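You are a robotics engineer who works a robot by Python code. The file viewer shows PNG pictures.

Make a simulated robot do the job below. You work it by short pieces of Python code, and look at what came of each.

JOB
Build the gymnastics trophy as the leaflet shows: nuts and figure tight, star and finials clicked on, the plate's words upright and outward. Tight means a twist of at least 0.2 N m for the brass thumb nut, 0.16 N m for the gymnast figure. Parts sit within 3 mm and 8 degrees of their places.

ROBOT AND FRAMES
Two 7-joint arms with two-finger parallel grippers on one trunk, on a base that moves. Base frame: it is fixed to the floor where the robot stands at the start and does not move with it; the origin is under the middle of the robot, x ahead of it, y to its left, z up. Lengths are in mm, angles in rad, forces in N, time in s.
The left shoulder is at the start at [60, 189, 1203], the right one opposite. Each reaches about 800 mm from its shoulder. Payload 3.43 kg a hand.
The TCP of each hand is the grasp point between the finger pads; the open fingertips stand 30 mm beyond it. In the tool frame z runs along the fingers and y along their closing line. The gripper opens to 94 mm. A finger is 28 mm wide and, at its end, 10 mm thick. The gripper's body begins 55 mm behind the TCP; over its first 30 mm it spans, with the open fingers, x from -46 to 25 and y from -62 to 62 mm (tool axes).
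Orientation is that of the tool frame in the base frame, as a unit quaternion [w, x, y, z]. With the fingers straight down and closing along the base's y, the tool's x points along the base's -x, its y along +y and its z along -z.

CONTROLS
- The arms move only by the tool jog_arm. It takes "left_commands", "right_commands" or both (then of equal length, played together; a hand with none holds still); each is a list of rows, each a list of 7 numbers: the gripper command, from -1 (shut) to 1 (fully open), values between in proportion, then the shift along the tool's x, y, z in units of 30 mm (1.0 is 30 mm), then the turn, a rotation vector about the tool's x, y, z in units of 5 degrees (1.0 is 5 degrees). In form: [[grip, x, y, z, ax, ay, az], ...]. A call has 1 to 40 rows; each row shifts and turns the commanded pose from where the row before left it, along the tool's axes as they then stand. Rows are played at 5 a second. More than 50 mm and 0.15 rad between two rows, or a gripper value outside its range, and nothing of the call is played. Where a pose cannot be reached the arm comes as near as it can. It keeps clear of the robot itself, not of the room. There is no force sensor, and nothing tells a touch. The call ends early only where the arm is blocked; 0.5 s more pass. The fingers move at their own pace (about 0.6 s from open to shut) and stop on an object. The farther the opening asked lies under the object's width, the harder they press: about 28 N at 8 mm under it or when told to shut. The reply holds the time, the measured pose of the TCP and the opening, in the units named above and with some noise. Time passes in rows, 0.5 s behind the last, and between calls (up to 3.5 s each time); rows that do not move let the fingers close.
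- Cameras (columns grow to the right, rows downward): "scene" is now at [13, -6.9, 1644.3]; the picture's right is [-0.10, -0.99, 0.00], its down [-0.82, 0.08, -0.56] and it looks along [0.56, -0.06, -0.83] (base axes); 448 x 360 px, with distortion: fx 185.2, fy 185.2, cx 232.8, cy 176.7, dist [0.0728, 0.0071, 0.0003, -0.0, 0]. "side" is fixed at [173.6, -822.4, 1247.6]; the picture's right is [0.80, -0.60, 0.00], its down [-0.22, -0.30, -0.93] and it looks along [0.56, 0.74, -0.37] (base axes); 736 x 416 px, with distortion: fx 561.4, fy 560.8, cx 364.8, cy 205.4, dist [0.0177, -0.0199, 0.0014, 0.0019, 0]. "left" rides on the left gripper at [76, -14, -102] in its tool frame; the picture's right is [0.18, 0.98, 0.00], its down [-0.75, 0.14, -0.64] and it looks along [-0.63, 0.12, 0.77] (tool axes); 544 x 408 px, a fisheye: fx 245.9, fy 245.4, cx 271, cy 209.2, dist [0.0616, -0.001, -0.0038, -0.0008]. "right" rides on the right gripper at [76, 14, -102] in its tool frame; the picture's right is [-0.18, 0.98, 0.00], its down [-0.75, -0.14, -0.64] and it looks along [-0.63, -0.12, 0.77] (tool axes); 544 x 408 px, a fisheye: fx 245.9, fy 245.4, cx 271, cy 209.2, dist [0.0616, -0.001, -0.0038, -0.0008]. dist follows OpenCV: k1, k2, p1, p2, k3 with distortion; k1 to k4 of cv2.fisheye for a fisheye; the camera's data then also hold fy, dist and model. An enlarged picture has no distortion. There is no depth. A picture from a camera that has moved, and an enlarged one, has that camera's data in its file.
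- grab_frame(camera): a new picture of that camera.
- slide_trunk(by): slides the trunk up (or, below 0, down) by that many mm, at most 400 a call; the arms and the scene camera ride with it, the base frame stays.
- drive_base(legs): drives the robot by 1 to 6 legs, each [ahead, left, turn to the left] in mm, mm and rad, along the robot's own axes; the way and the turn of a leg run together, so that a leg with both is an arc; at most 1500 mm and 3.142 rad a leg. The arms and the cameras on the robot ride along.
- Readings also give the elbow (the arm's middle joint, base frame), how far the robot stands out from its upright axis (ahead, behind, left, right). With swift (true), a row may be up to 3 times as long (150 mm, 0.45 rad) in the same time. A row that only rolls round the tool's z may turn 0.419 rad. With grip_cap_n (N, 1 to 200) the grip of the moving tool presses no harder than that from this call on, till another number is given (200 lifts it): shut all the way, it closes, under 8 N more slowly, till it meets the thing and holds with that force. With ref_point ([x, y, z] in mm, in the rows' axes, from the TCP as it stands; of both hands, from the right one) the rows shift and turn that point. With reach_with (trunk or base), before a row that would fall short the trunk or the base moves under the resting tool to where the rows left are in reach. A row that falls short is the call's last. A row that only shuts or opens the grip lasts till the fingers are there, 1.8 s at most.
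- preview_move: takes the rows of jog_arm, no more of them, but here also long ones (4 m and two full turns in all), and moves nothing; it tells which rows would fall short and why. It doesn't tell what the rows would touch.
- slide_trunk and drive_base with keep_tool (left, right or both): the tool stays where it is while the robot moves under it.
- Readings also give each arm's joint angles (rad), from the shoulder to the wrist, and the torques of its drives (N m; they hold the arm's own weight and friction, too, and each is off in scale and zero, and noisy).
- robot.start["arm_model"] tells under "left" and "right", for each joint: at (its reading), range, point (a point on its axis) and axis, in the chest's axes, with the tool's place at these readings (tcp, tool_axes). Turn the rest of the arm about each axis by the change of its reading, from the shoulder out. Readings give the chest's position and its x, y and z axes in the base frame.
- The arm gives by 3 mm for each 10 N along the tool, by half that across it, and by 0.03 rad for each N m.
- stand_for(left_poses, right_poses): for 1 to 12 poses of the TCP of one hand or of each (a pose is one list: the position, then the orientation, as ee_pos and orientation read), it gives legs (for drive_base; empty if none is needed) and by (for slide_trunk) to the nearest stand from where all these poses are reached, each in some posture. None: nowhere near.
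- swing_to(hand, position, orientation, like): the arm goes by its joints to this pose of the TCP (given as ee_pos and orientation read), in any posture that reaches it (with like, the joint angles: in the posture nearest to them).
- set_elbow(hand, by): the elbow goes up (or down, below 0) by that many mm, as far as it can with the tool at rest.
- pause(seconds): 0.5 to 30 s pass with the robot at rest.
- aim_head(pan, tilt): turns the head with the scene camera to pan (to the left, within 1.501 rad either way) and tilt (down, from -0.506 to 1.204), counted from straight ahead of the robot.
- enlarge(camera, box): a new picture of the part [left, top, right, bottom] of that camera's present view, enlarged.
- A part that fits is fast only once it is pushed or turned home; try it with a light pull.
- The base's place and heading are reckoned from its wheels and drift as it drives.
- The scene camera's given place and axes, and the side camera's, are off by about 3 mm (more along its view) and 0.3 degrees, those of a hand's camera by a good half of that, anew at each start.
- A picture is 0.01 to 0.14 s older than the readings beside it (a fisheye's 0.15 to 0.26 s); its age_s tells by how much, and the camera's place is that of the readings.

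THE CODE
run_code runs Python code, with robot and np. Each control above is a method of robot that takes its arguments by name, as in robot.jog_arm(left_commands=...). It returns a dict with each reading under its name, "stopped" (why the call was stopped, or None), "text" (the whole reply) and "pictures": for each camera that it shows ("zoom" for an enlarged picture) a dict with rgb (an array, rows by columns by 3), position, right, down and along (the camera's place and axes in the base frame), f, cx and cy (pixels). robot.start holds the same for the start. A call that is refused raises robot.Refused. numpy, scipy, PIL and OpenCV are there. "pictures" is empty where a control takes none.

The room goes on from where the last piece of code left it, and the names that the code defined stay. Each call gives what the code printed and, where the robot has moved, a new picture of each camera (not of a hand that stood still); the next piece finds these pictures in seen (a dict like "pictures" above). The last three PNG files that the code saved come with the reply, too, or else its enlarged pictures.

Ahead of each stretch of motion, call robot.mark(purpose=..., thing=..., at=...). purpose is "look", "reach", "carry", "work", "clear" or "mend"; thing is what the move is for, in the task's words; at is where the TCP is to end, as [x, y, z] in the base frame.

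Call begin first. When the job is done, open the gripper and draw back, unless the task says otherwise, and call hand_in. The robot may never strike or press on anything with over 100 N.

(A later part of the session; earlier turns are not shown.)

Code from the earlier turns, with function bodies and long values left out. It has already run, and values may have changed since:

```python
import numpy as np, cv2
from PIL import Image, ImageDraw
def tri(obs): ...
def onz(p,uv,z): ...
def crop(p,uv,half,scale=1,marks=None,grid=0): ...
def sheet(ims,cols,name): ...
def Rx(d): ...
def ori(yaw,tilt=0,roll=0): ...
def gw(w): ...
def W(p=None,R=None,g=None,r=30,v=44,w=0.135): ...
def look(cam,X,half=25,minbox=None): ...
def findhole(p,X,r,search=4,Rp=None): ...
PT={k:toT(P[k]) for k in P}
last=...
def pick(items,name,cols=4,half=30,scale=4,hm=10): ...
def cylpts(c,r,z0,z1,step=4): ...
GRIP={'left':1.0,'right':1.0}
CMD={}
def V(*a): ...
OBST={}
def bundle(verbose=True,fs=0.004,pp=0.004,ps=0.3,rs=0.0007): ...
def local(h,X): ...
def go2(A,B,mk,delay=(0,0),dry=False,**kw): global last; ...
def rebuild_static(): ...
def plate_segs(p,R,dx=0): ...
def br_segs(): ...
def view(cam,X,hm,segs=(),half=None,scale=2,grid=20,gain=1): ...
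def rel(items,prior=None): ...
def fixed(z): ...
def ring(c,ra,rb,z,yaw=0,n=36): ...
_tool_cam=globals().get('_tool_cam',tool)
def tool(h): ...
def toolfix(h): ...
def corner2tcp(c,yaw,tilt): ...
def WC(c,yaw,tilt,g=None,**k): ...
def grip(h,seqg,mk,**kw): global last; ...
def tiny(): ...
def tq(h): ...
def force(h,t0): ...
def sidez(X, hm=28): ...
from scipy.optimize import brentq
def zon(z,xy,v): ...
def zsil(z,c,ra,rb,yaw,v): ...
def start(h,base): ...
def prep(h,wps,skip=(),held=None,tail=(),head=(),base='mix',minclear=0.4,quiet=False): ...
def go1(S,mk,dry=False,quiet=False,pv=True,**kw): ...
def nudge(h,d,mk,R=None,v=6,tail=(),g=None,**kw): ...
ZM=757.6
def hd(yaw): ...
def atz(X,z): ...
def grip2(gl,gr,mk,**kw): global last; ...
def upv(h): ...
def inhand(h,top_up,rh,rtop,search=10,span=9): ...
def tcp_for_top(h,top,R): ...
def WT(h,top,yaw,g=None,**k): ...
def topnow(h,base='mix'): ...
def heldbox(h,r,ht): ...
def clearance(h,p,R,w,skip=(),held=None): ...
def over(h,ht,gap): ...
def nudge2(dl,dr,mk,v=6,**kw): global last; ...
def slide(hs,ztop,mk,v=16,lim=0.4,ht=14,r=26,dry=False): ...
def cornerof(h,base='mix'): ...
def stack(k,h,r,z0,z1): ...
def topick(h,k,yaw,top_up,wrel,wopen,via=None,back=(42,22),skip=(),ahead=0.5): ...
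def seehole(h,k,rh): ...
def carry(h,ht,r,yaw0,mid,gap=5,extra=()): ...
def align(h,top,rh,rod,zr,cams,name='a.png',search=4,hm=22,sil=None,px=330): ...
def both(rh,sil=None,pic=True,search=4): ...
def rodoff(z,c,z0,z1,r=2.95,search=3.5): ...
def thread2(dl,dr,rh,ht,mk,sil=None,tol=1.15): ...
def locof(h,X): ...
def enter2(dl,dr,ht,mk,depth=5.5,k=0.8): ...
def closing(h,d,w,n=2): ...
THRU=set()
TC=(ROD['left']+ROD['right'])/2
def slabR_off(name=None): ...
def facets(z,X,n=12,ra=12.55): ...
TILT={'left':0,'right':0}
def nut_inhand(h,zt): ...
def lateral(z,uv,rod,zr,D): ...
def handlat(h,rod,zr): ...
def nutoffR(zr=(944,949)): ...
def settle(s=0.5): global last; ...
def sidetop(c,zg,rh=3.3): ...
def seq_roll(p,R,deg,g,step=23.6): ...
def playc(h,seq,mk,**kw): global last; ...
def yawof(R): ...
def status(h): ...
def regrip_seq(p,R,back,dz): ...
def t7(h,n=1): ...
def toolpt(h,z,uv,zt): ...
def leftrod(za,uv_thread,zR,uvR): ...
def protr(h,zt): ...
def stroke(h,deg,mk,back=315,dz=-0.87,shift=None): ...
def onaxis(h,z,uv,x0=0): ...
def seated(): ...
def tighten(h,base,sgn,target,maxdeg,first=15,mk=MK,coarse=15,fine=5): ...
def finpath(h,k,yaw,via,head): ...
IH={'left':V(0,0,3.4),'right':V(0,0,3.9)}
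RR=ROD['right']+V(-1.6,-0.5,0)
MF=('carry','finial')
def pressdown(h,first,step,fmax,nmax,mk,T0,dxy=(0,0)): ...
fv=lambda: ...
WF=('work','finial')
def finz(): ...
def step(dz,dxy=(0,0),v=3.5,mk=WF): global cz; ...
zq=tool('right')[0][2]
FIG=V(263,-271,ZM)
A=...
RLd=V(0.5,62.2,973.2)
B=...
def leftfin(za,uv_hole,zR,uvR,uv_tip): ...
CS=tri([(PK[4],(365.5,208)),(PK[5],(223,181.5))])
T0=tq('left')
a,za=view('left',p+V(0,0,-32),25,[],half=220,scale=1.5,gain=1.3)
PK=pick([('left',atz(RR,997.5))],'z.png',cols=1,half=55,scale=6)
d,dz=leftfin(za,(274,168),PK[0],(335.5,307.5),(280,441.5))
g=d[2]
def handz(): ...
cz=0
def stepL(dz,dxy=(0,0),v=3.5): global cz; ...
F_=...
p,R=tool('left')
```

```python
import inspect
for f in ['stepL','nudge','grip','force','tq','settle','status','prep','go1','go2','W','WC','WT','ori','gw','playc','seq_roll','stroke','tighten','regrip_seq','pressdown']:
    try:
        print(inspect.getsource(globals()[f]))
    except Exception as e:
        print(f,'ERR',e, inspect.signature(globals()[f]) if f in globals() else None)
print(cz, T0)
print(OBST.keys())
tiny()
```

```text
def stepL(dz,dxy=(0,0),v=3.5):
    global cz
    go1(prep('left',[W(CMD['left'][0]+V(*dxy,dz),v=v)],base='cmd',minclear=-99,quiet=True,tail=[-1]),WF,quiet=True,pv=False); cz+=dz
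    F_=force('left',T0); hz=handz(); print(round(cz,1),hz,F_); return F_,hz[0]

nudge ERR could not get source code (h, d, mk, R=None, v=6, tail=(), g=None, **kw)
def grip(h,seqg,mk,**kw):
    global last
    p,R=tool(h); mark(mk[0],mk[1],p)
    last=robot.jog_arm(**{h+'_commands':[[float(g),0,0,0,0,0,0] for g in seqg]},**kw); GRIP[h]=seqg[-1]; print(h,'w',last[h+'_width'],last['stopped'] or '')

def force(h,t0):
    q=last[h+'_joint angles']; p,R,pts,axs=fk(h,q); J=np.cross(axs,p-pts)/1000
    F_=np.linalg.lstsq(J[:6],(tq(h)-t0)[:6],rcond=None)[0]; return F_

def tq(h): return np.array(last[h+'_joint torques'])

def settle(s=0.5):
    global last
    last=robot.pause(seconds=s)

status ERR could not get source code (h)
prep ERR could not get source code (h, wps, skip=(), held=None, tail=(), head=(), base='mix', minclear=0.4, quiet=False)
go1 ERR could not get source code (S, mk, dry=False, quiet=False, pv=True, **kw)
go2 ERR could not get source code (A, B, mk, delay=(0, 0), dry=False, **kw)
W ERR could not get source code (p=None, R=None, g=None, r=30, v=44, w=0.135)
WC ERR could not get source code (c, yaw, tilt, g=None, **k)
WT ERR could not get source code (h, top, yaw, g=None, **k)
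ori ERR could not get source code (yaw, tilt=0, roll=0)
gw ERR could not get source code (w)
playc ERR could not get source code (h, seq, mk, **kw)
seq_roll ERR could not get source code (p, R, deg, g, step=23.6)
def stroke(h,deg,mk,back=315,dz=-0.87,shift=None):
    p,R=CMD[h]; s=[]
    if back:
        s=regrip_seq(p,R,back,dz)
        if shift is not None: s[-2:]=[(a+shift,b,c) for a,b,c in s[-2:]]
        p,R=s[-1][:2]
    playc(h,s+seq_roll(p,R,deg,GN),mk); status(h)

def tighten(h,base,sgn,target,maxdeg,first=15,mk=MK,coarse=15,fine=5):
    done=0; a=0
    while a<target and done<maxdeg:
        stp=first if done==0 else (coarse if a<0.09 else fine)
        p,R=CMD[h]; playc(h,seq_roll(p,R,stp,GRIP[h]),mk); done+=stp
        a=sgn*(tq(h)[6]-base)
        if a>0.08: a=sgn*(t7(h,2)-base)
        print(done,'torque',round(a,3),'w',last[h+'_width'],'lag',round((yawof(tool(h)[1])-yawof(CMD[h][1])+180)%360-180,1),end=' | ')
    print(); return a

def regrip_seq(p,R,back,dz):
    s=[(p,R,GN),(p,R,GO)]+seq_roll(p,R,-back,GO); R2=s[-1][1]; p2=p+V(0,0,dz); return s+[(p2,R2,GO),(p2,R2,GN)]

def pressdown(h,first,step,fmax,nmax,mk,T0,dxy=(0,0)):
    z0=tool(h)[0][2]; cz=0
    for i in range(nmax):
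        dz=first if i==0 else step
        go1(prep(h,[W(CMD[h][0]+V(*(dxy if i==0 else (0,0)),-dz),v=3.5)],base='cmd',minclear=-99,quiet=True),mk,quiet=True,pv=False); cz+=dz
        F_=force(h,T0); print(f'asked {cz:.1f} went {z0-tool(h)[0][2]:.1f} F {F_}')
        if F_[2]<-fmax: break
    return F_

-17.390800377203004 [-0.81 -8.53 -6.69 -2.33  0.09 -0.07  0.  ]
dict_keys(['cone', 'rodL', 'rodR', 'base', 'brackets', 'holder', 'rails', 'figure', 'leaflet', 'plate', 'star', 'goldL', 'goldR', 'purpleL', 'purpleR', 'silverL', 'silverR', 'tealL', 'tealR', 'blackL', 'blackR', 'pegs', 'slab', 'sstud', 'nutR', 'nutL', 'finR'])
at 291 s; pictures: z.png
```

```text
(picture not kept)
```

```python
print(WF, CMD['left'][0], tool('left')[0], GRIP)
print(OBST['finR'], OBST['cone'], OBST['figure'], OBST['sstud'], OBST['slab'], THRU)
stepL(-3.0)
print(tool('left')[0], last['left_width'])
tiny()
```

```text
('work', 'finial') [  0.82  62.41 994.82] [  0.98  62.34 999.13] {'left': -1, 'right': np.float64(0.1914893617021276)}
[[ 10.36 -62.01 963.  ]
 [  9.62 -58.03 963.  ]
 [  7.49 -54.6  963.  ]
 [  4.27 -52.16 963.  ]
 [  0.38 -51.06 963.  ]
 [ -3.65 -51.43 963.  ]
 [ -7.27 -53.23 963.  ]
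 [ -9.99 -56.22 963.  ]
 [-11.45 -59.99 963.  ]
 [-11.45 -64.03 963.  ]
 [ -9.99 -67.8  963.  ]
 [ -7.27 -70.79 963.  ]
 [ -3.65 -72.59 963.  ]
 [  0.38 -72.96 963.  ]
 [  4.27 -71.86 963.  ]
 [  7.49 -69.42 963.  ]
 [  9.62 -65.98 963.  ]
 [ 10.36 -62.01 967.31]
 [  9.62 -58.03 967.31]
 [  7.49 -54.6  967.31]
 [  4.27 -52.16 967.31]
 [  0.38 -51.06 967.31]
 [ -3.65 -51.43 967.31]
 [ -7.27 -53.23 967.31]
 [ -9.99 -56.22 967.31]
 [-11.45 -59.99 967.31]
 [-11.45 -64.03 967.31]
 [ -9.99 -67.8  967.31]
 [ -7.27 -70.79 967.31]
 [ -3.65 -72.59 967.31]
 [  0.38 -72.96 967.31]
 [  4.27 -71.86 967.31]
 [  7.49 -69.42 967.31]
 [  9.62 -65.98 967.31]
 [ 10.36 -62.01 971.62]
 [  9.62 -58.03 971.62]
 [  7.49 -54.6  971.62]
 [  4.27 -52.16 971.62]
 [  0.38 -51.06 971.62]
 [ -3.65 -51.43 971.62]
 [ -7.27 -53.23 971.62]
 [ -9.99 -56.22 971.62]
 [-11.45 -59.99 971.62]
 [-11.45 -64.03 971.62]
 [ -9.99 -67.8  971.62]
 [ -7.27 -70.79 971.62]
 [ -3.65 -72.59 971.62]
 [  0.38 -72.96 971.62]
 [  4.27 -71.86 971.62]
 [  7.49 -69.42 971.62]
 [  9.62 -65.98 971.62]
 [ 10.36 -62.01 975.94]
 [  9.62 -58.03 975.94]
 [  7.49 -54.6  975.94]
 [  4.27 -52.16 975.94]
 [  0.38 -51.06 975.94]
 [ -3.65 -51.43 975.94]
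 [ -7.27 -53.23 975.94]
 [ -9.99 -56.22 975.94]
 [-11.45 -59.99 975.94]
 [-11.45 -64.03 975.94]
 [ -9.99 -67.8  975.94]
 [ -7.27 -70.79 975.94]
 [ -3.65 -72.59 975.94]
 [  0.38 -72.96 975.94]
 [  4.27 -71.86 975.94]
 [  7.49 -69.42 975.94]
 [  9.62 -65.98 975.94]
 [ 10.36 -62.01 980.25]
 [  9.62 -58.03 980.25]
 [  7.49 -54.6  980.25]
 [  4.27 -52.16 980.25]
 [  0.38 -51.06 980.25]
 [ -3.65 -51.43 980.25]
 [ -7.27 -53.23 980.25]
 [ -9.99 -56.22 980.25]
 [-11.45 -59.99 980.25]
 [-11.45 -64.03 980.25]
 [ -9.99 -67.8  980.25]
 [ -7.27 -70.79 980.25]
 [ -3.65 -72.59 980.25]
 [  0.38 -72.96 980.25]
 [  4.27 -71.86 980.25]
 [  7.49 -69.42 980.25]
 [  9.62 -65.98 980.25]
 [ 10.36 -62.01 984.56]
 [  9.62 -58.03 984.56]
 [  7.49 -54.6  984.56]
 [  4.27 -52.16 984.56]
 [  0.38 -51.06 984.56]
 [ -3.65 -51.43 984.56]
 [ -7.27 -53.23 984.56]
 [ -9.99 -56.22 984.56]
 [-11.45 -59.99 984.56]
 [-11.45 -64.03 984.56]
 [ -9.99 -67.8  984.56]
 [ -7.27 -70.79 984.56]
 [ -3.65 -72.59 984.56]
 [  0.38 -72.96 984.56]
 [  4.27 -71.86 984.56]
 [  7.49 -69.42 984.56]
 [  9.62 -65.98 984.56]
 [ 10.36 -62.01 988.88]
 [  9.62 -58.03 988.88]
 [  7.49 -54.6  988.88]
 [  4.27 -52.16 988.88]
 [  0.38 -51.06 988.88]
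 [ -3.65 -51.43 988.88]
 [ -7.27 -53.23 988.88]
 [ -9.99 -56.22 988.88]
 [-11.45 -59.99 988.88]
 [-11.45 -64.03 988.88]
 [ -9.99 -67.8  988.88]
 [ -7.27 -70.79 988.88]
 [ -3.65 -72.59 988.88]
 [  0.38 -72.96 988.88]
 [  4.27 -71.86 988.88]
 [  7.49 -69.42 988.88]
 [  9.62 -65.98 988.88]
 [ 10.36 -62.01 993.19]
 [  9.62 -58.03 993.19]
 [  7.49 -54.6  993.19]
 [  4.27 -52.16 993.19]
 [  0.38 -51.06 993.19]
 [ -3.65 -51.43 993.19]
 [ -7.27 -53.23 993.19]
 [ -9.99 -56.22 993.19]
 [-11.45 -59.99 993.19]
 [-11.45 -64.03 993.19]
 [ -9.99 -67.8  993.19]
 [ -7.27 -70.79 993.19]
 [ -3.65 -72.59 993.19]
 [  0.38 -72.96 993.19]
 [  4.27 -71.86 993.19]
 [  7.49 -69.42 993.19]
 [  9.62 -65.98 993.19]
 [ 10.36 -62.01 997.5 ]
 [  9.62 -58.03 997.5 ]
 [  7.49 -54.6  997.5 ]
 [  4.27 -52.16 997.5 ]
 [  0.38 -51.06 997.5 ]
 [ -3.65 -51.43 997.5 ]
 [ -7.27 -53.23 997.5 ]
 [ -9.99 -56.22 997.5 ]
 [-11.45 -59.99 997.5 ]
 [-11.45 -64.03 997.5 ]
 [ -9.99 -67.8  997.5 ]
 [ -7.27 -70.79 997.5 ]
 [ -3.65 -72.59 997.5 ]
 [  0.38 -72.96 997.5 ]
 [  4.27 -71.86 997.5 ]
 [  7.49 -69.42 997.5 ]
 [  9.62 -65.98 997.5 ]
 [ -0.64 -62.01 997.5 ]
 [ -0.64 -62.01 997.5 ]
 [ -0.64 -62.01 997.5 ]
 [ -0.64 -62.01 997.5 ]
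 [ -0.64 -62.01 997.5 ]
 [ -0.64 -62.01 997.5 ]
 [ -0.64 -62.01 997.5 ]
 [ -0.64 -62.01 997.5 ]
 [ -0.64 -62.01 997.5 ]
 [  5.36 -62.01 997.5 ]
 [  3.8  -57.97 997.5 ]
 [ -0.08 -56.03 997.5 ]
 [ -4.25 -57.22 997.5 ]
 [ -6.53 -60.91 997.5 ]
 [ -5.74 -65.17 997.5 ]
 [ -2.28 -67.78 997.5 ]
 [  2.04 -67.38 997.5 ]
 [  4.96 -64.18 997.5 ]] [[244.37 217.05 756.5 ]
 [243.96 221.07 756.5 ]
 [242.75 224.93 756.5 ]
 ...
 [221.37 211.85 788.5 ]
 [226.22 211.34 788.5 ]
 [229.85 214.61 788.5 ]] [[ 245.   -312.    807.6 ]
 [ 245.   -307.    807.6 ]
 [ 245.   -302.    807.6 ]
 ...
 [ 266.71 -282.41  807.6 ]
 [ 271.75 -279.21  807.6 ]
 [ 274.62 -273.98  807.6 ]] [[  3.97   0.5  941.8 ]
 [  3.09   2.62 941.8 ]
 [  0.97   3.5  941.8 ]
 [ -1.15   2.62 941.8 ]
 [ -2.03   0.5  941.8 ]
 [ -1.15  -1.62 941.8 ]
 [  0.97  -2.5  941.8 ]
 [  3.09  -1.62 941.8 ]
 [  3.97   0.5  945.8 ]
 [  3.09   2.62 945.8 ]
 [  0.97   3.5  945.8 ]
 [ -1.15   2.62 945.8 ]
 [ -2.03   0.5  945.8 ]
 [ -1.15  -1.62 945.8 ]
 [  0.97  -2.5  945.8 ]
 [  3.09  -1.62 945.8 ]
 [  3.97   0.5  949.8 ]
 [  3.09   2.62 949.8 ]
 [  0.97   3.5  949.8 ]
 [ -1.15   2.62 949.8 ]
 [ -2.03   0.5  949.8 ]
 [ -1.15  -1.62 949.8 ]
 [  0.97  -2.5  949.8 ]
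 [  3.09  -1.62 949.8 ]
 [  3.97   0.5  953.8 ]
 [  3.09   2.62 953.8 ]
 [  0.97   3.5  953.8 ]
 [ -1.15   2.62 953.8 ]
 [ -2.03   0.5  953.8 ]
 [ -1.15  -1.62 953.8 ]
 [  0.97  -2.5  953.8 ]
 [  3.09  -1.62 953.8 ]
 [  3.97   0.5  957.8 ]
 [  3.09   2.62 957.8 ]
 [  0.97   3.5  957.8 ]
 [ -1.15   2.62 957.8 ]
 [ -2.03   0.5  957.8 ]
 [ -1.15  -1.62 957.8 ]
 [  0.97  -2.5  957.8 ]
 [  3.09  -1.62 957.8 ]
 [  3.97   0.5  961.8 ]
 [  3.09   2.62 961.8 ]
 [  0.97   3.5  961.8 ]
 [ -1.15   2.62 961.8 ]
 [ -2.03   0.5  961.8 ]
 [ -1.15  -1.62 961.8 ]
 [  0.97  -2.5  961.8 ]
 [  3.09  -1.62 961.8 ]
 [  3.97   0.5  965.8 ]
 [  3.09   2.62 965.8 ]
 [  0.97   3.5  965.8 ]
 [ -1.15   2.62 965.8 ]
 [ -2.03   0.5  965.8 ]
 [ -1.15  -1.62 965.8 ]
 [  0.97  -2.5  965.8 ]
 [  3.09  -1.62 965.8 ]
 [  3.97   0.5  969.8 ]
 [  3.09   2.62 969.8 ]
 [  0.97   3.5  969.8 ]
 [ -1.15   2.62 969.8 ]
 [ -2.03   0.5  969.8 ]
 [ -1.15  -1.62 969.8 ]
 [  0.97  -2.5  969.8 ]
 [  3.09  -1.62 969.8 ]
 [  3.97   0.5  973.8 ]
 [  3.09   2.62 973.8 ]
 [  0.97   3.5  973.8 ]
 [ -1.15   2.62 973.8 ]
 [ -2.03   0.5  973.8 ]
 [ -1.15  -1.62 973.8 ]
 [  0.97  -2.5  973.8 ]
 [  3.09  -1.62 973.8 ]
 [  3.97   0.5  977.8 ]
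 [  3.09   2.62 977.8 ]
 [  0.97   3.5  977.8 ]
 [ -1.15   2.62 977.8 ]
 [ -2.03   0.5  977.8 ]
 [ -1.15  -1.62 977.8 ]
 [  0.97  -2.5  977.8 ]
 [  3.09  -1.62 977.8 ]
 [  3.97   0.5  981.8 ]
 [  3.09   2.62 981.8 ]
 [  0.97   3.5  981.8 ]
 [ -1.15   2.62 981.8 ]
 [ -2.03   0.5  981.8 ]
 [ -1.15  -1.62 981.8 ]
 [  0.97  -2.5  981.8 ]
 [  3.09  -1.62 981.8 ]
 [  3.97   0.5  985.8 ]
 [  3.09   2.62 985.8 ]
 [  0.97   3.5  985.8 ]
 [ -1.15   2.62 985.8 ]
 [ -2.03   0.5  985.8 ]
 [ -1.15  -1.62 985.8 ]
 [  0.97  -2.5  985.8 ]
 [  3.09  -1.62 985.8 ]
 [  0.97   0.5  985.8 ]
 [  0.97   0.5  985.8 ]
 [  0.97   0.5  985.8 ]
 [  0.97   0.5  985.8 ]] [[-26.03 -89.5  929.8 ]
 [-26.03 -85.5  929.8 ]
 [-26.03 -81.5  929.8 ]
 ...
 [ 27.97  82.5  941.8 ]
 [ 27.97  86.5  941.8 ]
 [ 27.97  90.5  941.8 ]] set()
-20.4 (np.float64(963.13), 0.71) [ -0.22  -2.42 -19.69]
[  1.09  61.24 999.17] 20.2
at 291 s; pictures: scene, side, z.png
```

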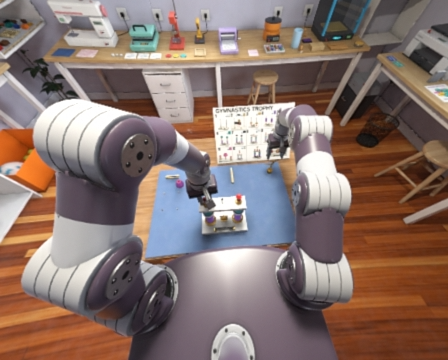

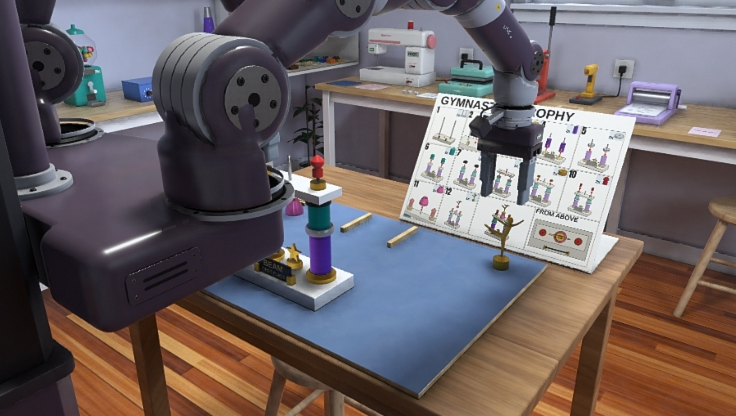

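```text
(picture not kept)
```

```python
stepL(5.5)
print(tool('left')[0], last['left_width'])
stepL(1.5)
print(tool('left')[0], last['left_width'])
pA=robot.grab_frame(camera='left')['pictures']['left']
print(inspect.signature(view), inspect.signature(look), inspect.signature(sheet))
tiny()
```

```text
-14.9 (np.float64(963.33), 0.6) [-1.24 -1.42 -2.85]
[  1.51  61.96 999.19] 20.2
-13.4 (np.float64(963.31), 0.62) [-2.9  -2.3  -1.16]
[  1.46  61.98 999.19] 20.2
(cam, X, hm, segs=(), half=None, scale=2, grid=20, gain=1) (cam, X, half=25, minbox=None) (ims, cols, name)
at 293 s; pictures: scene, side, z.png
```

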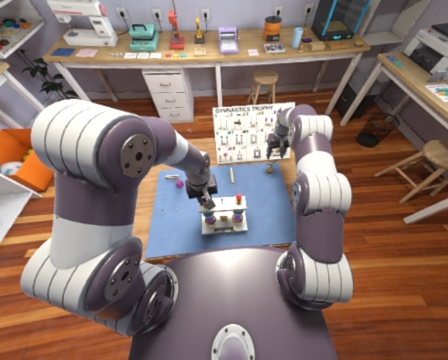

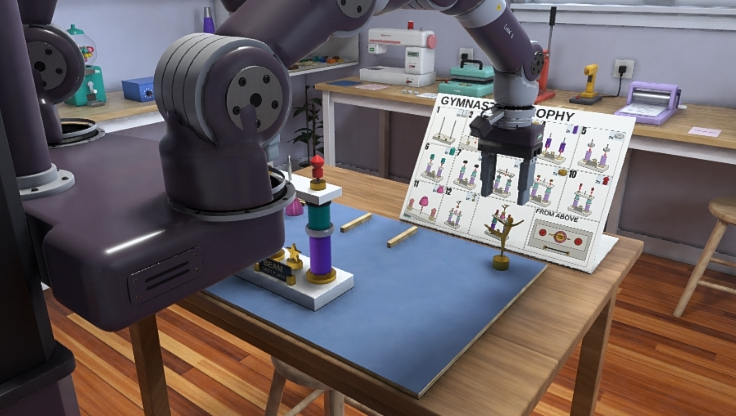

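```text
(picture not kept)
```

```python
stepL(1.5)
print(CMD['left'][0],tool('left')[0], last['left_width'])
pB=robot.grab_frame(camera='left')['pictures']['left']
from PIL import Image
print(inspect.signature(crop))
a=pA['rgb'][150:408,140:420]; b=pB['rgb'][150:408,140:420]
d=np.clip(np.abs(a.astype(int)-b.astype(int))*4,0,255).astype(np.uint8)
Image.fromarray(np.hstack([a,b,d])).resize((1680,516),Image.LANCZOS).save('pull.png')
```

```text
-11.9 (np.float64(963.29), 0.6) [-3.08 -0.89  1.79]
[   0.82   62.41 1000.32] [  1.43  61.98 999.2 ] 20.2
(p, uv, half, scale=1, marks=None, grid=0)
at 293 s; pictures: scene, side, pull.png
```

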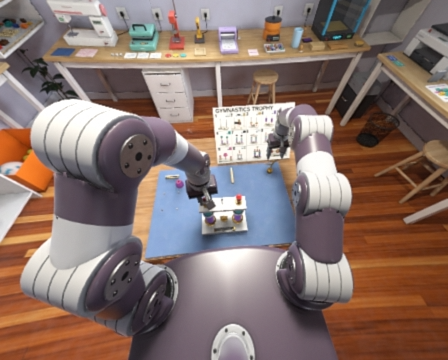

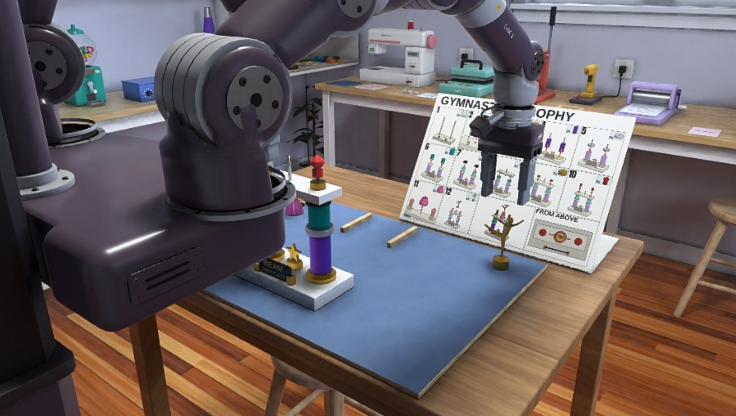

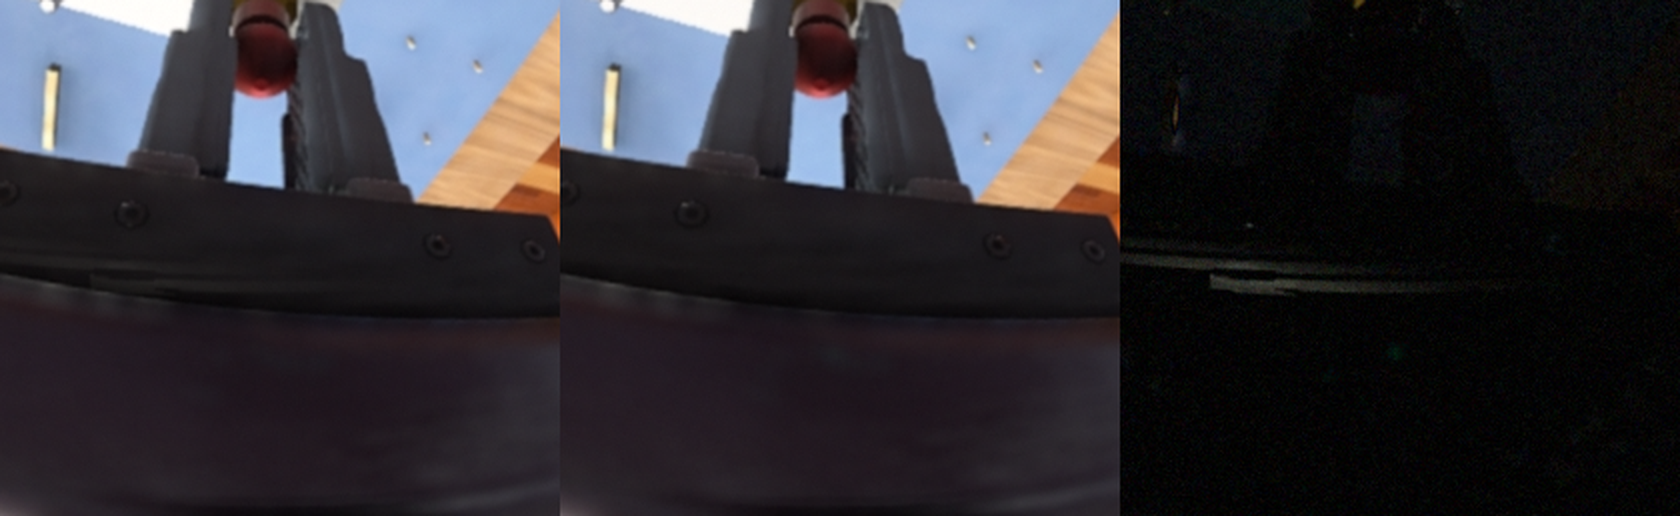

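```python
stepL(0.5)
print(CMD['left'][0],tool('left')[0], last['left_width'])
print(PT['cone'], CS, IH, TILT, last['left_joint angles'], last['right_joint angles'])
ims=[]
for cam,X,hm in [('scene',V(221.7,218,775),45),('side',V(221.7,218,775),45),('side',V(263,-271,808),70),('right',V(263,-271,808),70),('scene',V(263,-271,808),70)]:
    try:
        im,p=view(cam,X,hm,half=200,scale=1.5) ; ims.append(im)
    except Exception as e: print(cam,e)
sheet(ims,3,'v.png')
```

```text
-11.4 (np.float64(963.3), 0.65) [-4.34 -1.13  5.07]
[   0.82   62.41 1000.82] [  1.42  61.98 999.19] 20.2
[222.88 217.37 789.51] (array([  0.01,   0.62, 987.43]), [0.09, 0.09]) {'left': array([-0.6,  0. ,  3.4]), 'right': array([0. , 0. , 3.9])} {'left': 0, 'right': 0} [-0.436, 0.161, 0.389, 2.08, -0.012, 0.503, 0.586] [0.154, 0.946, 0.284, 0.963, 0.002, 0.944, -0.155]
at 294 s; pictures: scene, side, v.png
```

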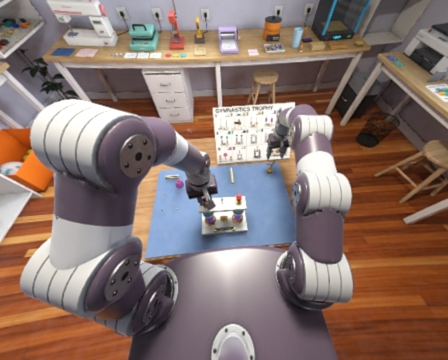

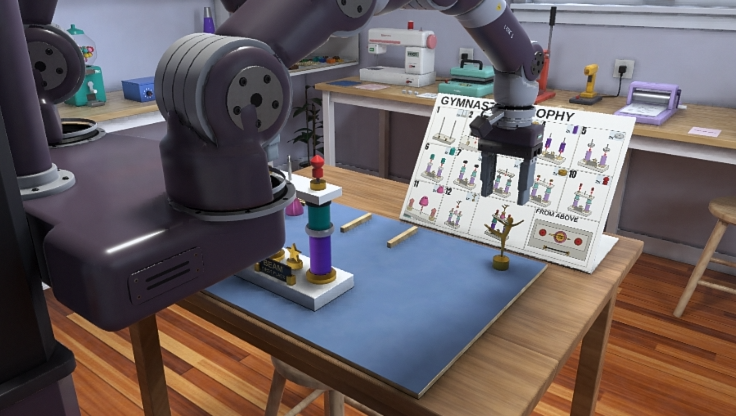

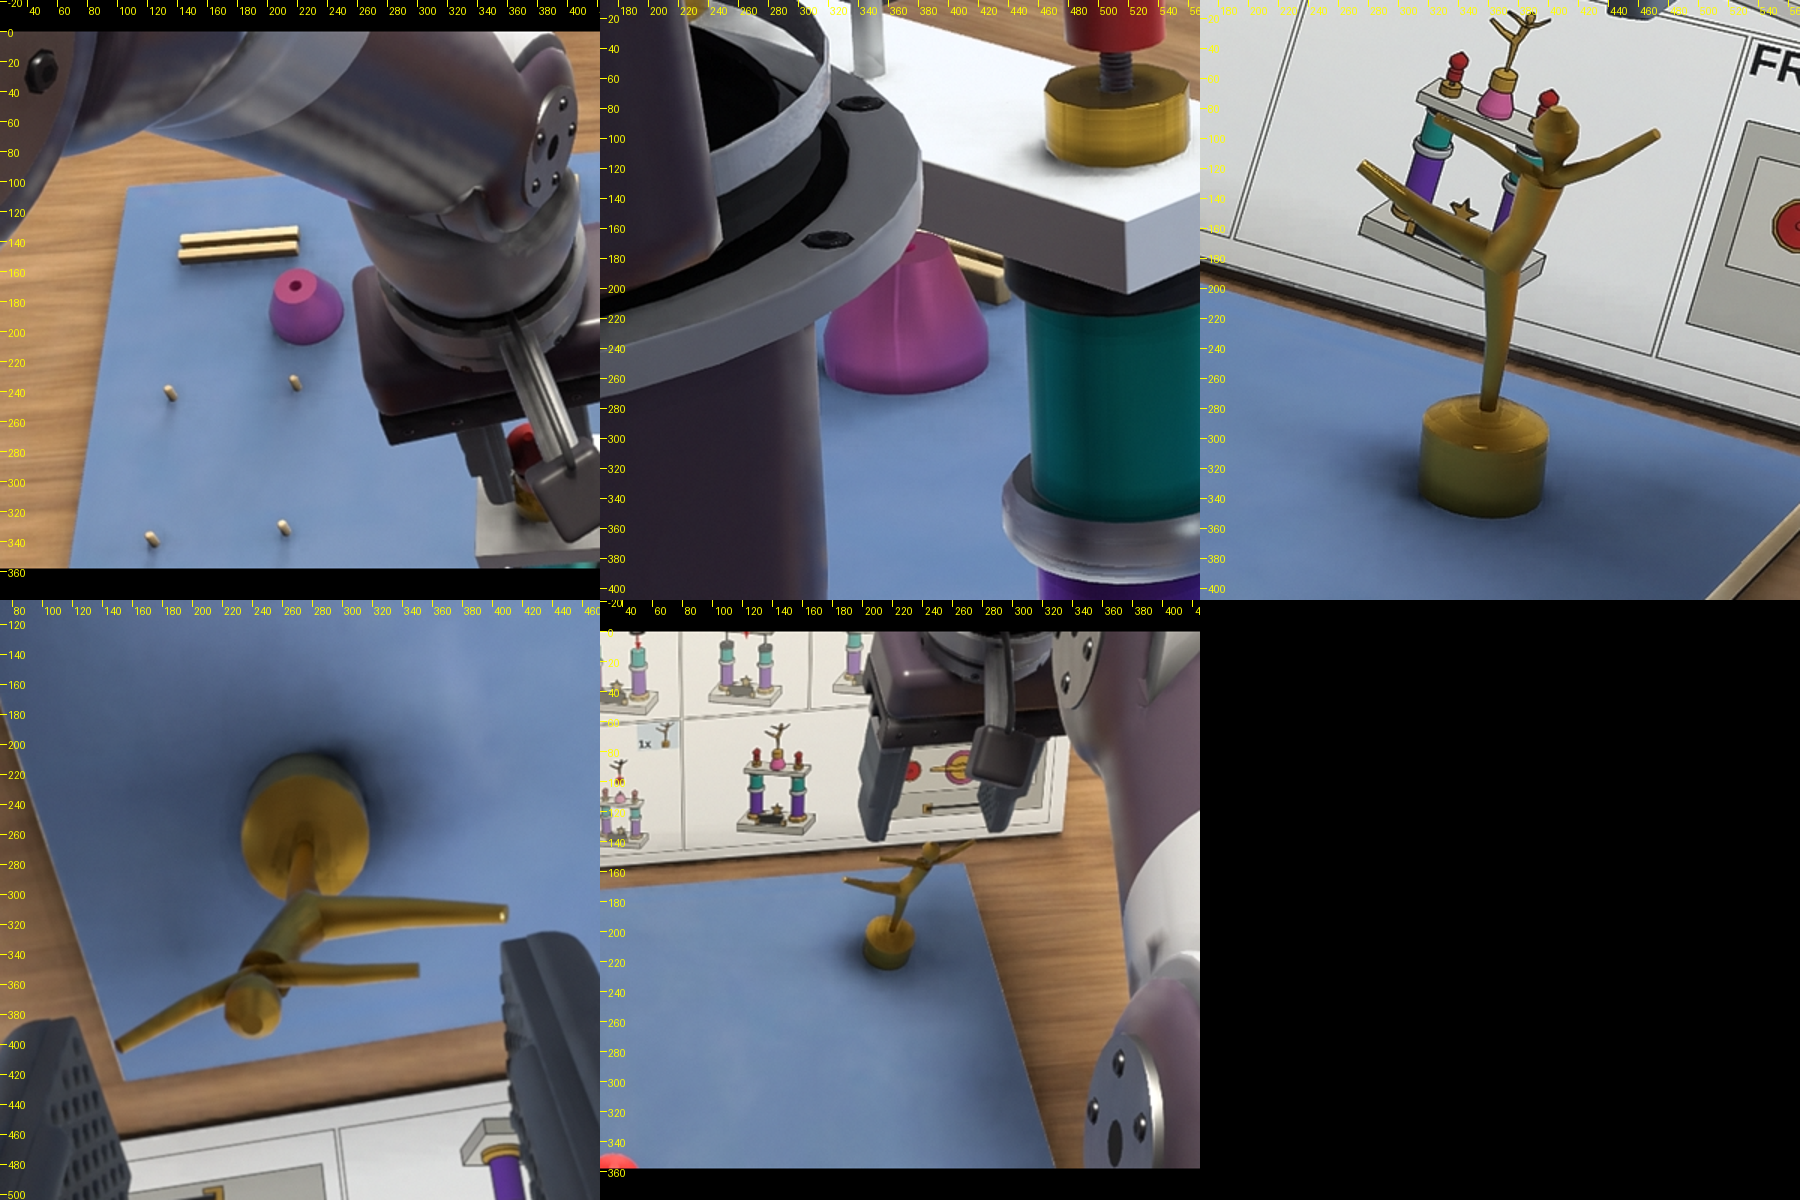

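```python
XF=V(263,-271,812)
imS,pS=view('side',XF,62,half=200,scale=2.4)
imR,pR=view('right',V(263,-271,830),45,half=200,scale=2.4)
imC,pC=view('scene',XF,50,half=170,scale=2.8)
sheet([imS,imR],2,'f1.png'); sheet([imC],1,'f2.png')
print(pS['rgb'].shape,pR['rgb'].shape,pC['rgb'].shape, pS['f'],pR['f'],pC['f'])
```

```text
(416, 736, 3) (544, 544, 3) (358, 448, 3) 3215.5570167381516 1080.710944096323 1108.9211680201547
at 294 s; pictures: f1.png, f2.png
```

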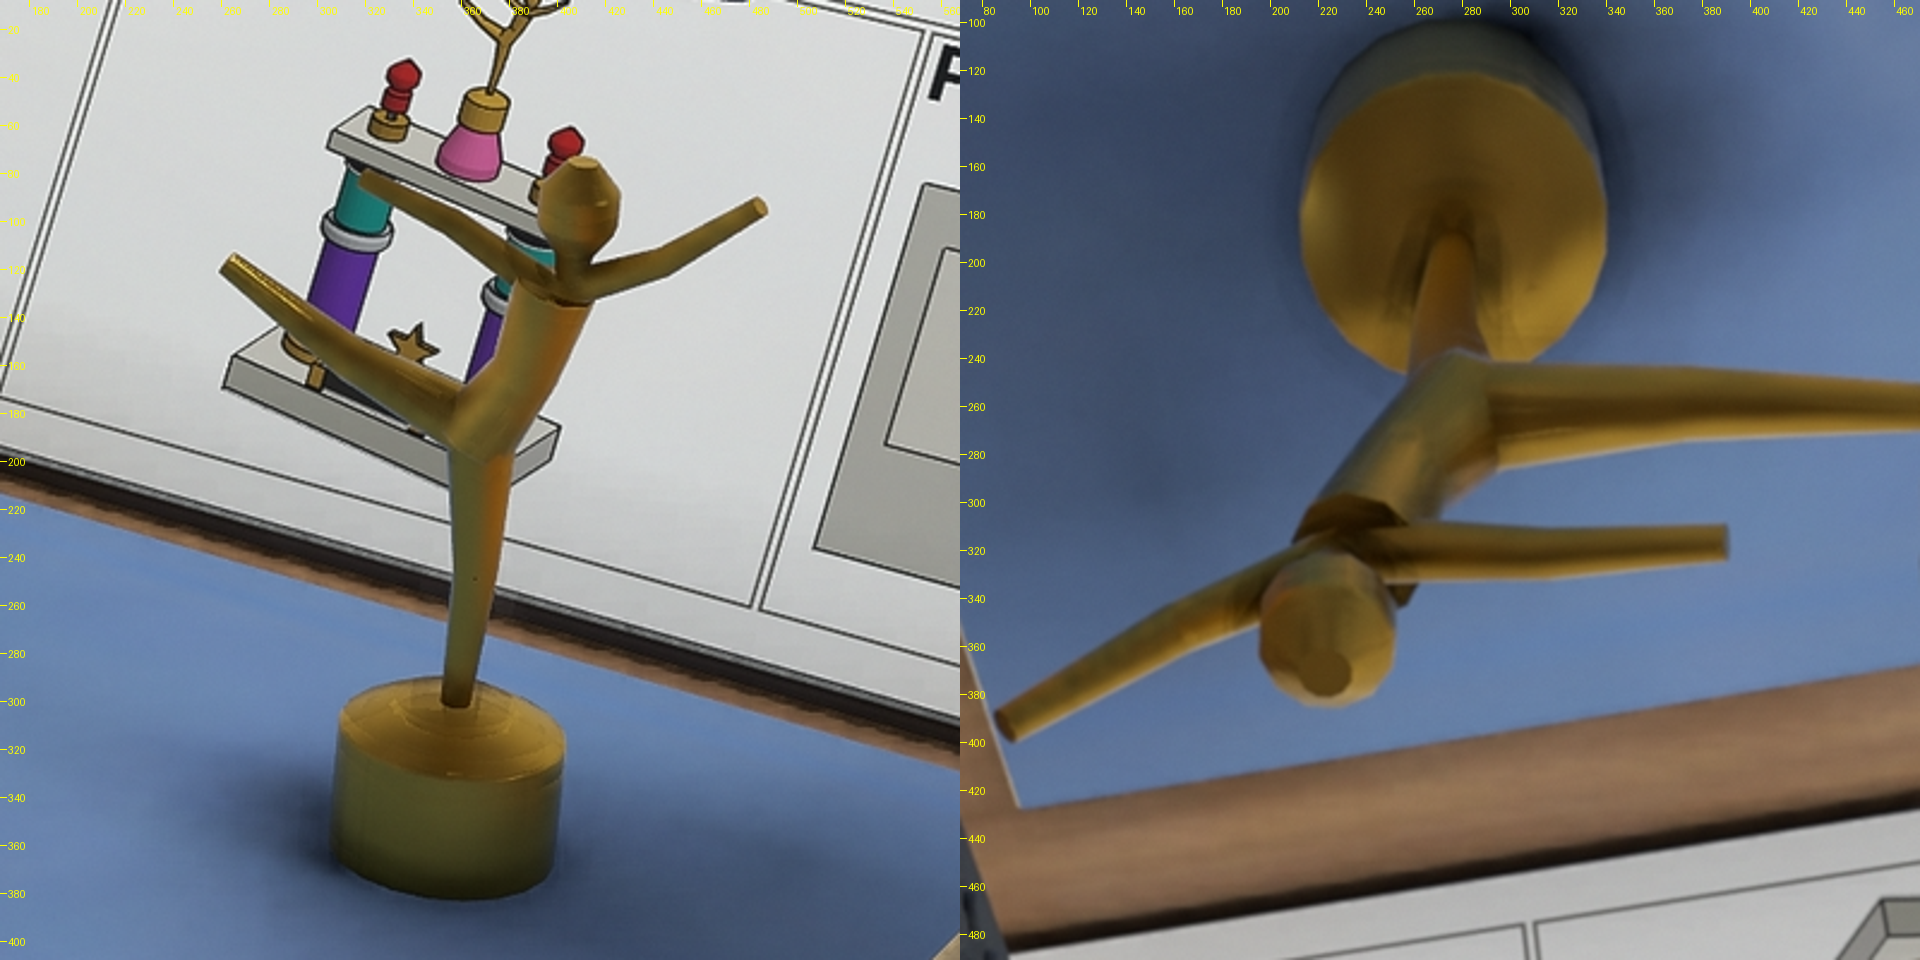

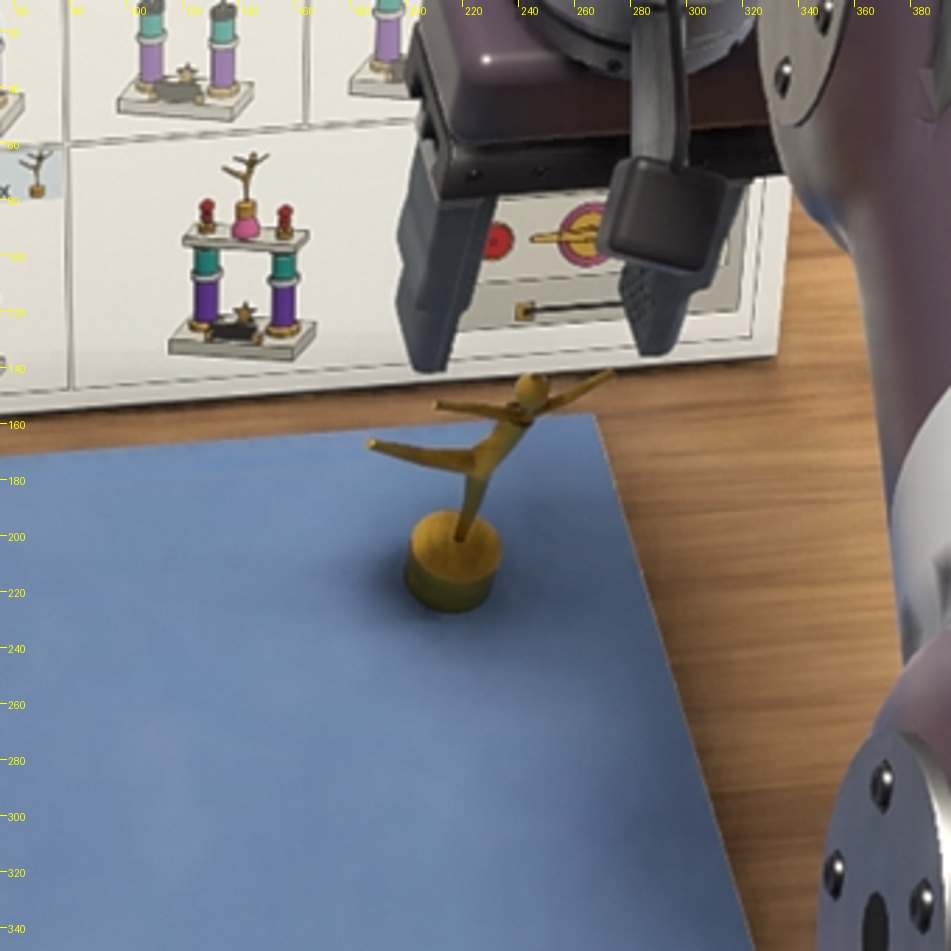

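```python
s_=lambda x,y:(200+(x-78)/2.4,20+(y-29)/2.4)
r_=lambda x,y:(100+(x-1030)/2.4,100+(y-22)/2.4)
c_=lambda x,y:(60+(x-14)/2.8,20+(y-32)/2.8)
K={'leg':[(pS,s_(227,262)),(pC,c_(370,443))],
'armL':[(pS,s_(363,177)),(pR,r_(1727,541)),(pC,c_(436,405))],
'armR':[(pS,s_(761,207)),(pR,r_(1003,725)),(pC,c_(613,373))],
'head':[(pS,s_(583,163)),(pR,r_(1326,673)),(pC,c_(533,378))],
'foot':[(pS,s_(457,702)),(pR,r_(1452,226)),(pC,c_(461,538))]}
for k,v in K.items():
    print(k,tri(v), 'side+right',tri(v[:2]) , 'side+scene', tri([v[0],v[-1]]))
imR2,pR2=view('right',V(263,-262,830),65,half=260,scale=2.4)
sheet([imR2],1,'f3.png')
```

```text
leg (array([ 262.39, -232.94,  833.76]), [0.4, 0.4]) side+right (array([ 262.39, -232.94,  833.76]), [0.4, 0.4]) side+scene (array([ 262.39, -232.94,  833.76]), [0.4, 0.4])
armL (array([ 262.31, -250.56,  850.75]), [0.34, 0.87, 0.68]) side+right (array([ 262.94, -250.04,  850.03]), [0.44, 0.44]) side+scene (array([ 262.19, -251.06,  850.78]), [0.28, 0.28])
armR (array([ 262.65, -304.35,  859.86]), [0.26, 0.72, 0.52]) side+right (array([ 263.05, -304.06,  859.56]), [0.43, 0.43]) side+scene (array([ 262.29, -304.74,  860.18]), [0.01, 0.01])
head (array([ 263.12, -279.98,  859.61]), [0.32, 0.43, 0.13]) side+right (array([ 263.21, -279.9 ,  859.51]), [0.37, 0.37]) side+scene (array([ 263.23, -280.19,  859.62]), [0.09, 0.09])
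foot (array([ 261.06, -270.54,  780.14]), [0.86, 1.55, 1.0]) side+right (array([ 260.93, -270.27,  779.54]), [1.13, 1.13]) side+scene (array([ 262.23, -271.17,  779.61]), [0.28, 0.28])
at 294 s; pictures: f3.png
```

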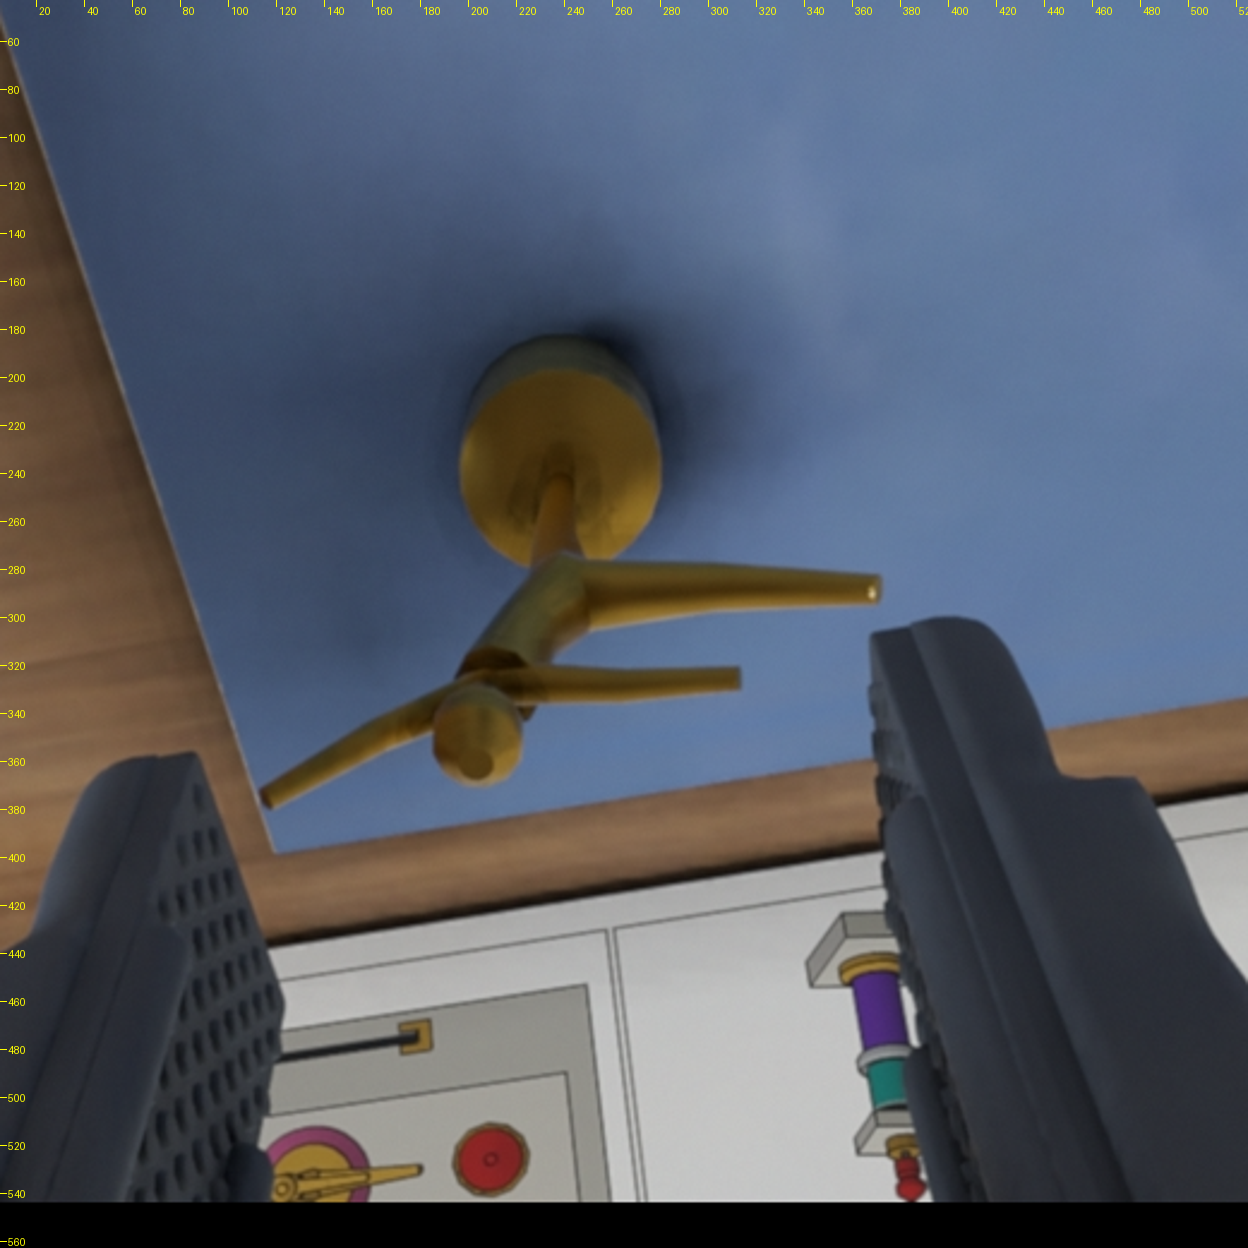

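```python
FIG=V(262.5,-271.1,ZM)
def capsule(a,b,ra,rb,n=None):
    a=np.array(a,float); b=np.array(b,float); L=np.linalg.norm(b-a); d=(b-a)/L
    u=np.cross(d,[1,0,0]); u/=np.linalg.norm(u); v=np.cross(d,u); P=[]
    for s in np.linspace(0,1,int(L/3)+2):
        r=ra+(rb-ra)*s
        for an in np.arange(8)*np.pi/4: P.append(a+d*L*s+r*(np.cos(an)*u+np.sin(an)*v))
    return np.array(P)
FIGM=np.vstack([cylpts(V(0,0,0),15,0,21),capsule((0,0,21),(0,0,55),2,4),capsule((0,0,55),(0,-6.5,80),4,5.1),capsule((0,-7.5,86),(0,-9,102),5,5),
  capsule((0,0,57),(0,38,76),4,1.6),capsule((0,-6.5,81),(0,20.5,93),2.4,1.4),capsule((0,-6.5,81),(0,-33.4,102),2.4,1.4)])
OBST['figure']=FIGM+FIG
OBST['finL']=cylpts(V(0.9,62.2,0),11,963,997.5)
CONE=V(222.2,217.7,ZM)
print(last['chest_position'] if 'chest_position' in last else [k for k in last.keys()])
pl=CMD['left'][0]; pr=CMD['right'][0]; print(pl,pr)
A=prep('left',[W(pl+V(0,0,42),g=gw(38),r=18,v=25),W(V(120,150,1000),g=gw(50),r=60),W(atz(CONE,860),ori(0),g=gw(58),r=40),W(atz(CONE,ZM+32),ori(0),v=22)],head=[gw(38)]*2,skip=('finL',),base='cmd')
B=prep('right',[W(atz(FIG,915),ori(90),g=gw(44),r=10),W(atz(FIG,ZM+75),ori(90),g=gw(34),v=22)],base='cmd')
go2(A,B,('reach','cone'),dry=True)
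tiny()
```

```text
['stopped', 'text', 'clock', 'left_ee_pos', 'left_orientation', 'left_width', 'left_joint angles', 'left_joint torques', 'left_elbow', 'right_ee_pos', 'right_orientation', 'right_width', 'right_joint angles', 'right_joint torques', 'right_elbow', "left joints allow a turn about the tool's z of", 'trunk travel left (down, up)', 'robot x, y, heading', 'stands out', 'chest position', 'chest axes', 'head pan, tilt', 'pictures']
[   0.82   62.41 1000.82] [ 251.  -271.   927.6]
left 18 rows; near: {'cone': (8.4, 'finger', 14), 'mat': (2.0, 'finger', 15)}
right 18 rows; near: {'figure': (11.9, 'finger2', 17)}
18 rows, hands apart 377 every row is in reach
at 294 s; pictures: scene, side, z.png
```

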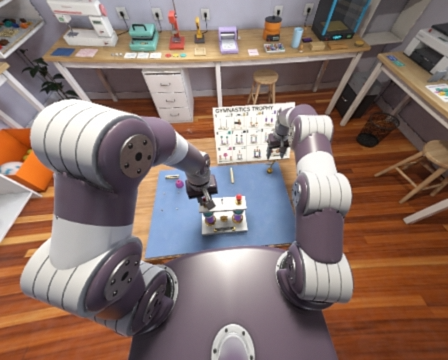

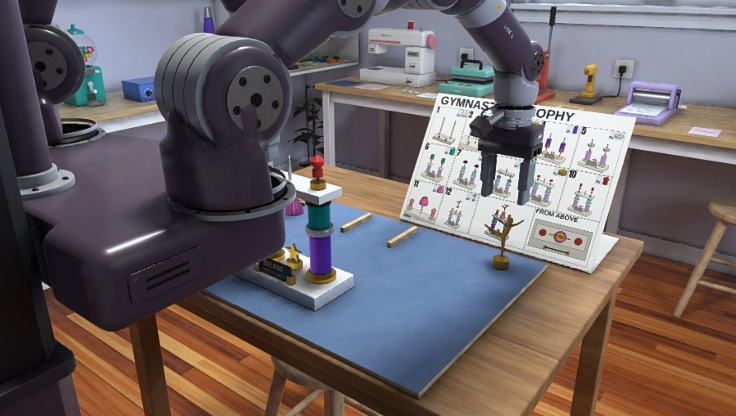

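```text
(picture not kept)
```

```python
grip('left',[gw(38)]*2,('clear','finial'))
print('after release',tool('left')[0],force('left',T0))
pl=CMD['left'][0]
A=prep('left',[W(pl+V(0,0,48),g=gw(40),r=14,v=28),W(V(120,150,1010),g=gw(50),r=60),W(atz(CONE,860),ori(0),g=gw(58),r=40),W(atz(CONE,ZM+32),ori(0),v=22)],base='cmd',tail=[gw(58)])
B=prep('right',[W(atz(FIG,915),ori(90),g=gw(44),r=10),W(atz(FIG,ZM+75),ori(90),g=gw(34),v=22)],base='cmd',tail=[gw(34)]*2)
go2(A,B,('reach','cone and gymnast figure'))
status('left'); status('right')
ims=[]
for cam,X,hm in [('left',atz(CONE,778),40),('right',atz(FIG,815),55),('side',V(263,-271,812),70),('scene',V(0,0,970),80),('scene',atz(CONE,778),45),('scene',atz(FIG,815),60)]:
    im,p=view(cam,X,hm,half=200,scale=1.6) ; ims.append(im)
sheet(ims,3,'v.png')
```

```text
left w 38.5 
after release [   1.16   62.08 1000.97] [ 0.6   0.94 -0.33]
left 18 rows; near: {'cone': (8.4, 'finger', 15), 'finL': (8.0, 'finger', 0), 'mat': (2.0, 'finger', 16)}
right 20 rows; near: {'figure': (11.9, 'finger2', 17)}
20 rows, hands apart 377 every row is in reach
left at [222.   217.37 789.77] w 57.3 err [-0.2  -0.33  0.17] ang [-0.   -0.06 -0.08] q [ 0.06  1.19  0.25  1.08  0.    0.62 -0.06] chest 1150.4 t 298.5 
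right at [ 263.74 -269.99  832.35] w 33.8 err [ 1.24  1.11 -0.25] ang [ 0.08 -0.18 -0.11] q [ 0.15  1.22  0.25  0.8   0.    0.87 -1.72] chest 1150.4 t 298.5 
left z 789.8 xy [222.   217.37] yaw -0.1 (cmd 0.0) w 57.3 q7 -0.059 tq [ -0.74 -17.57  -8.83  -2.5    0.1   -0.04   0.  ] t 298.5
right z 832.4 xy [ 263.74 -269.99] yaw 89.9 (cmd 90.0) w 33.8 q7 -1.721 tq [ -0.04 -18.58 -11.45  -3.78  -0.09  -0.02   0.19] t 298.5
at 299 s; pictures: scene, right, left, side, v.png
```

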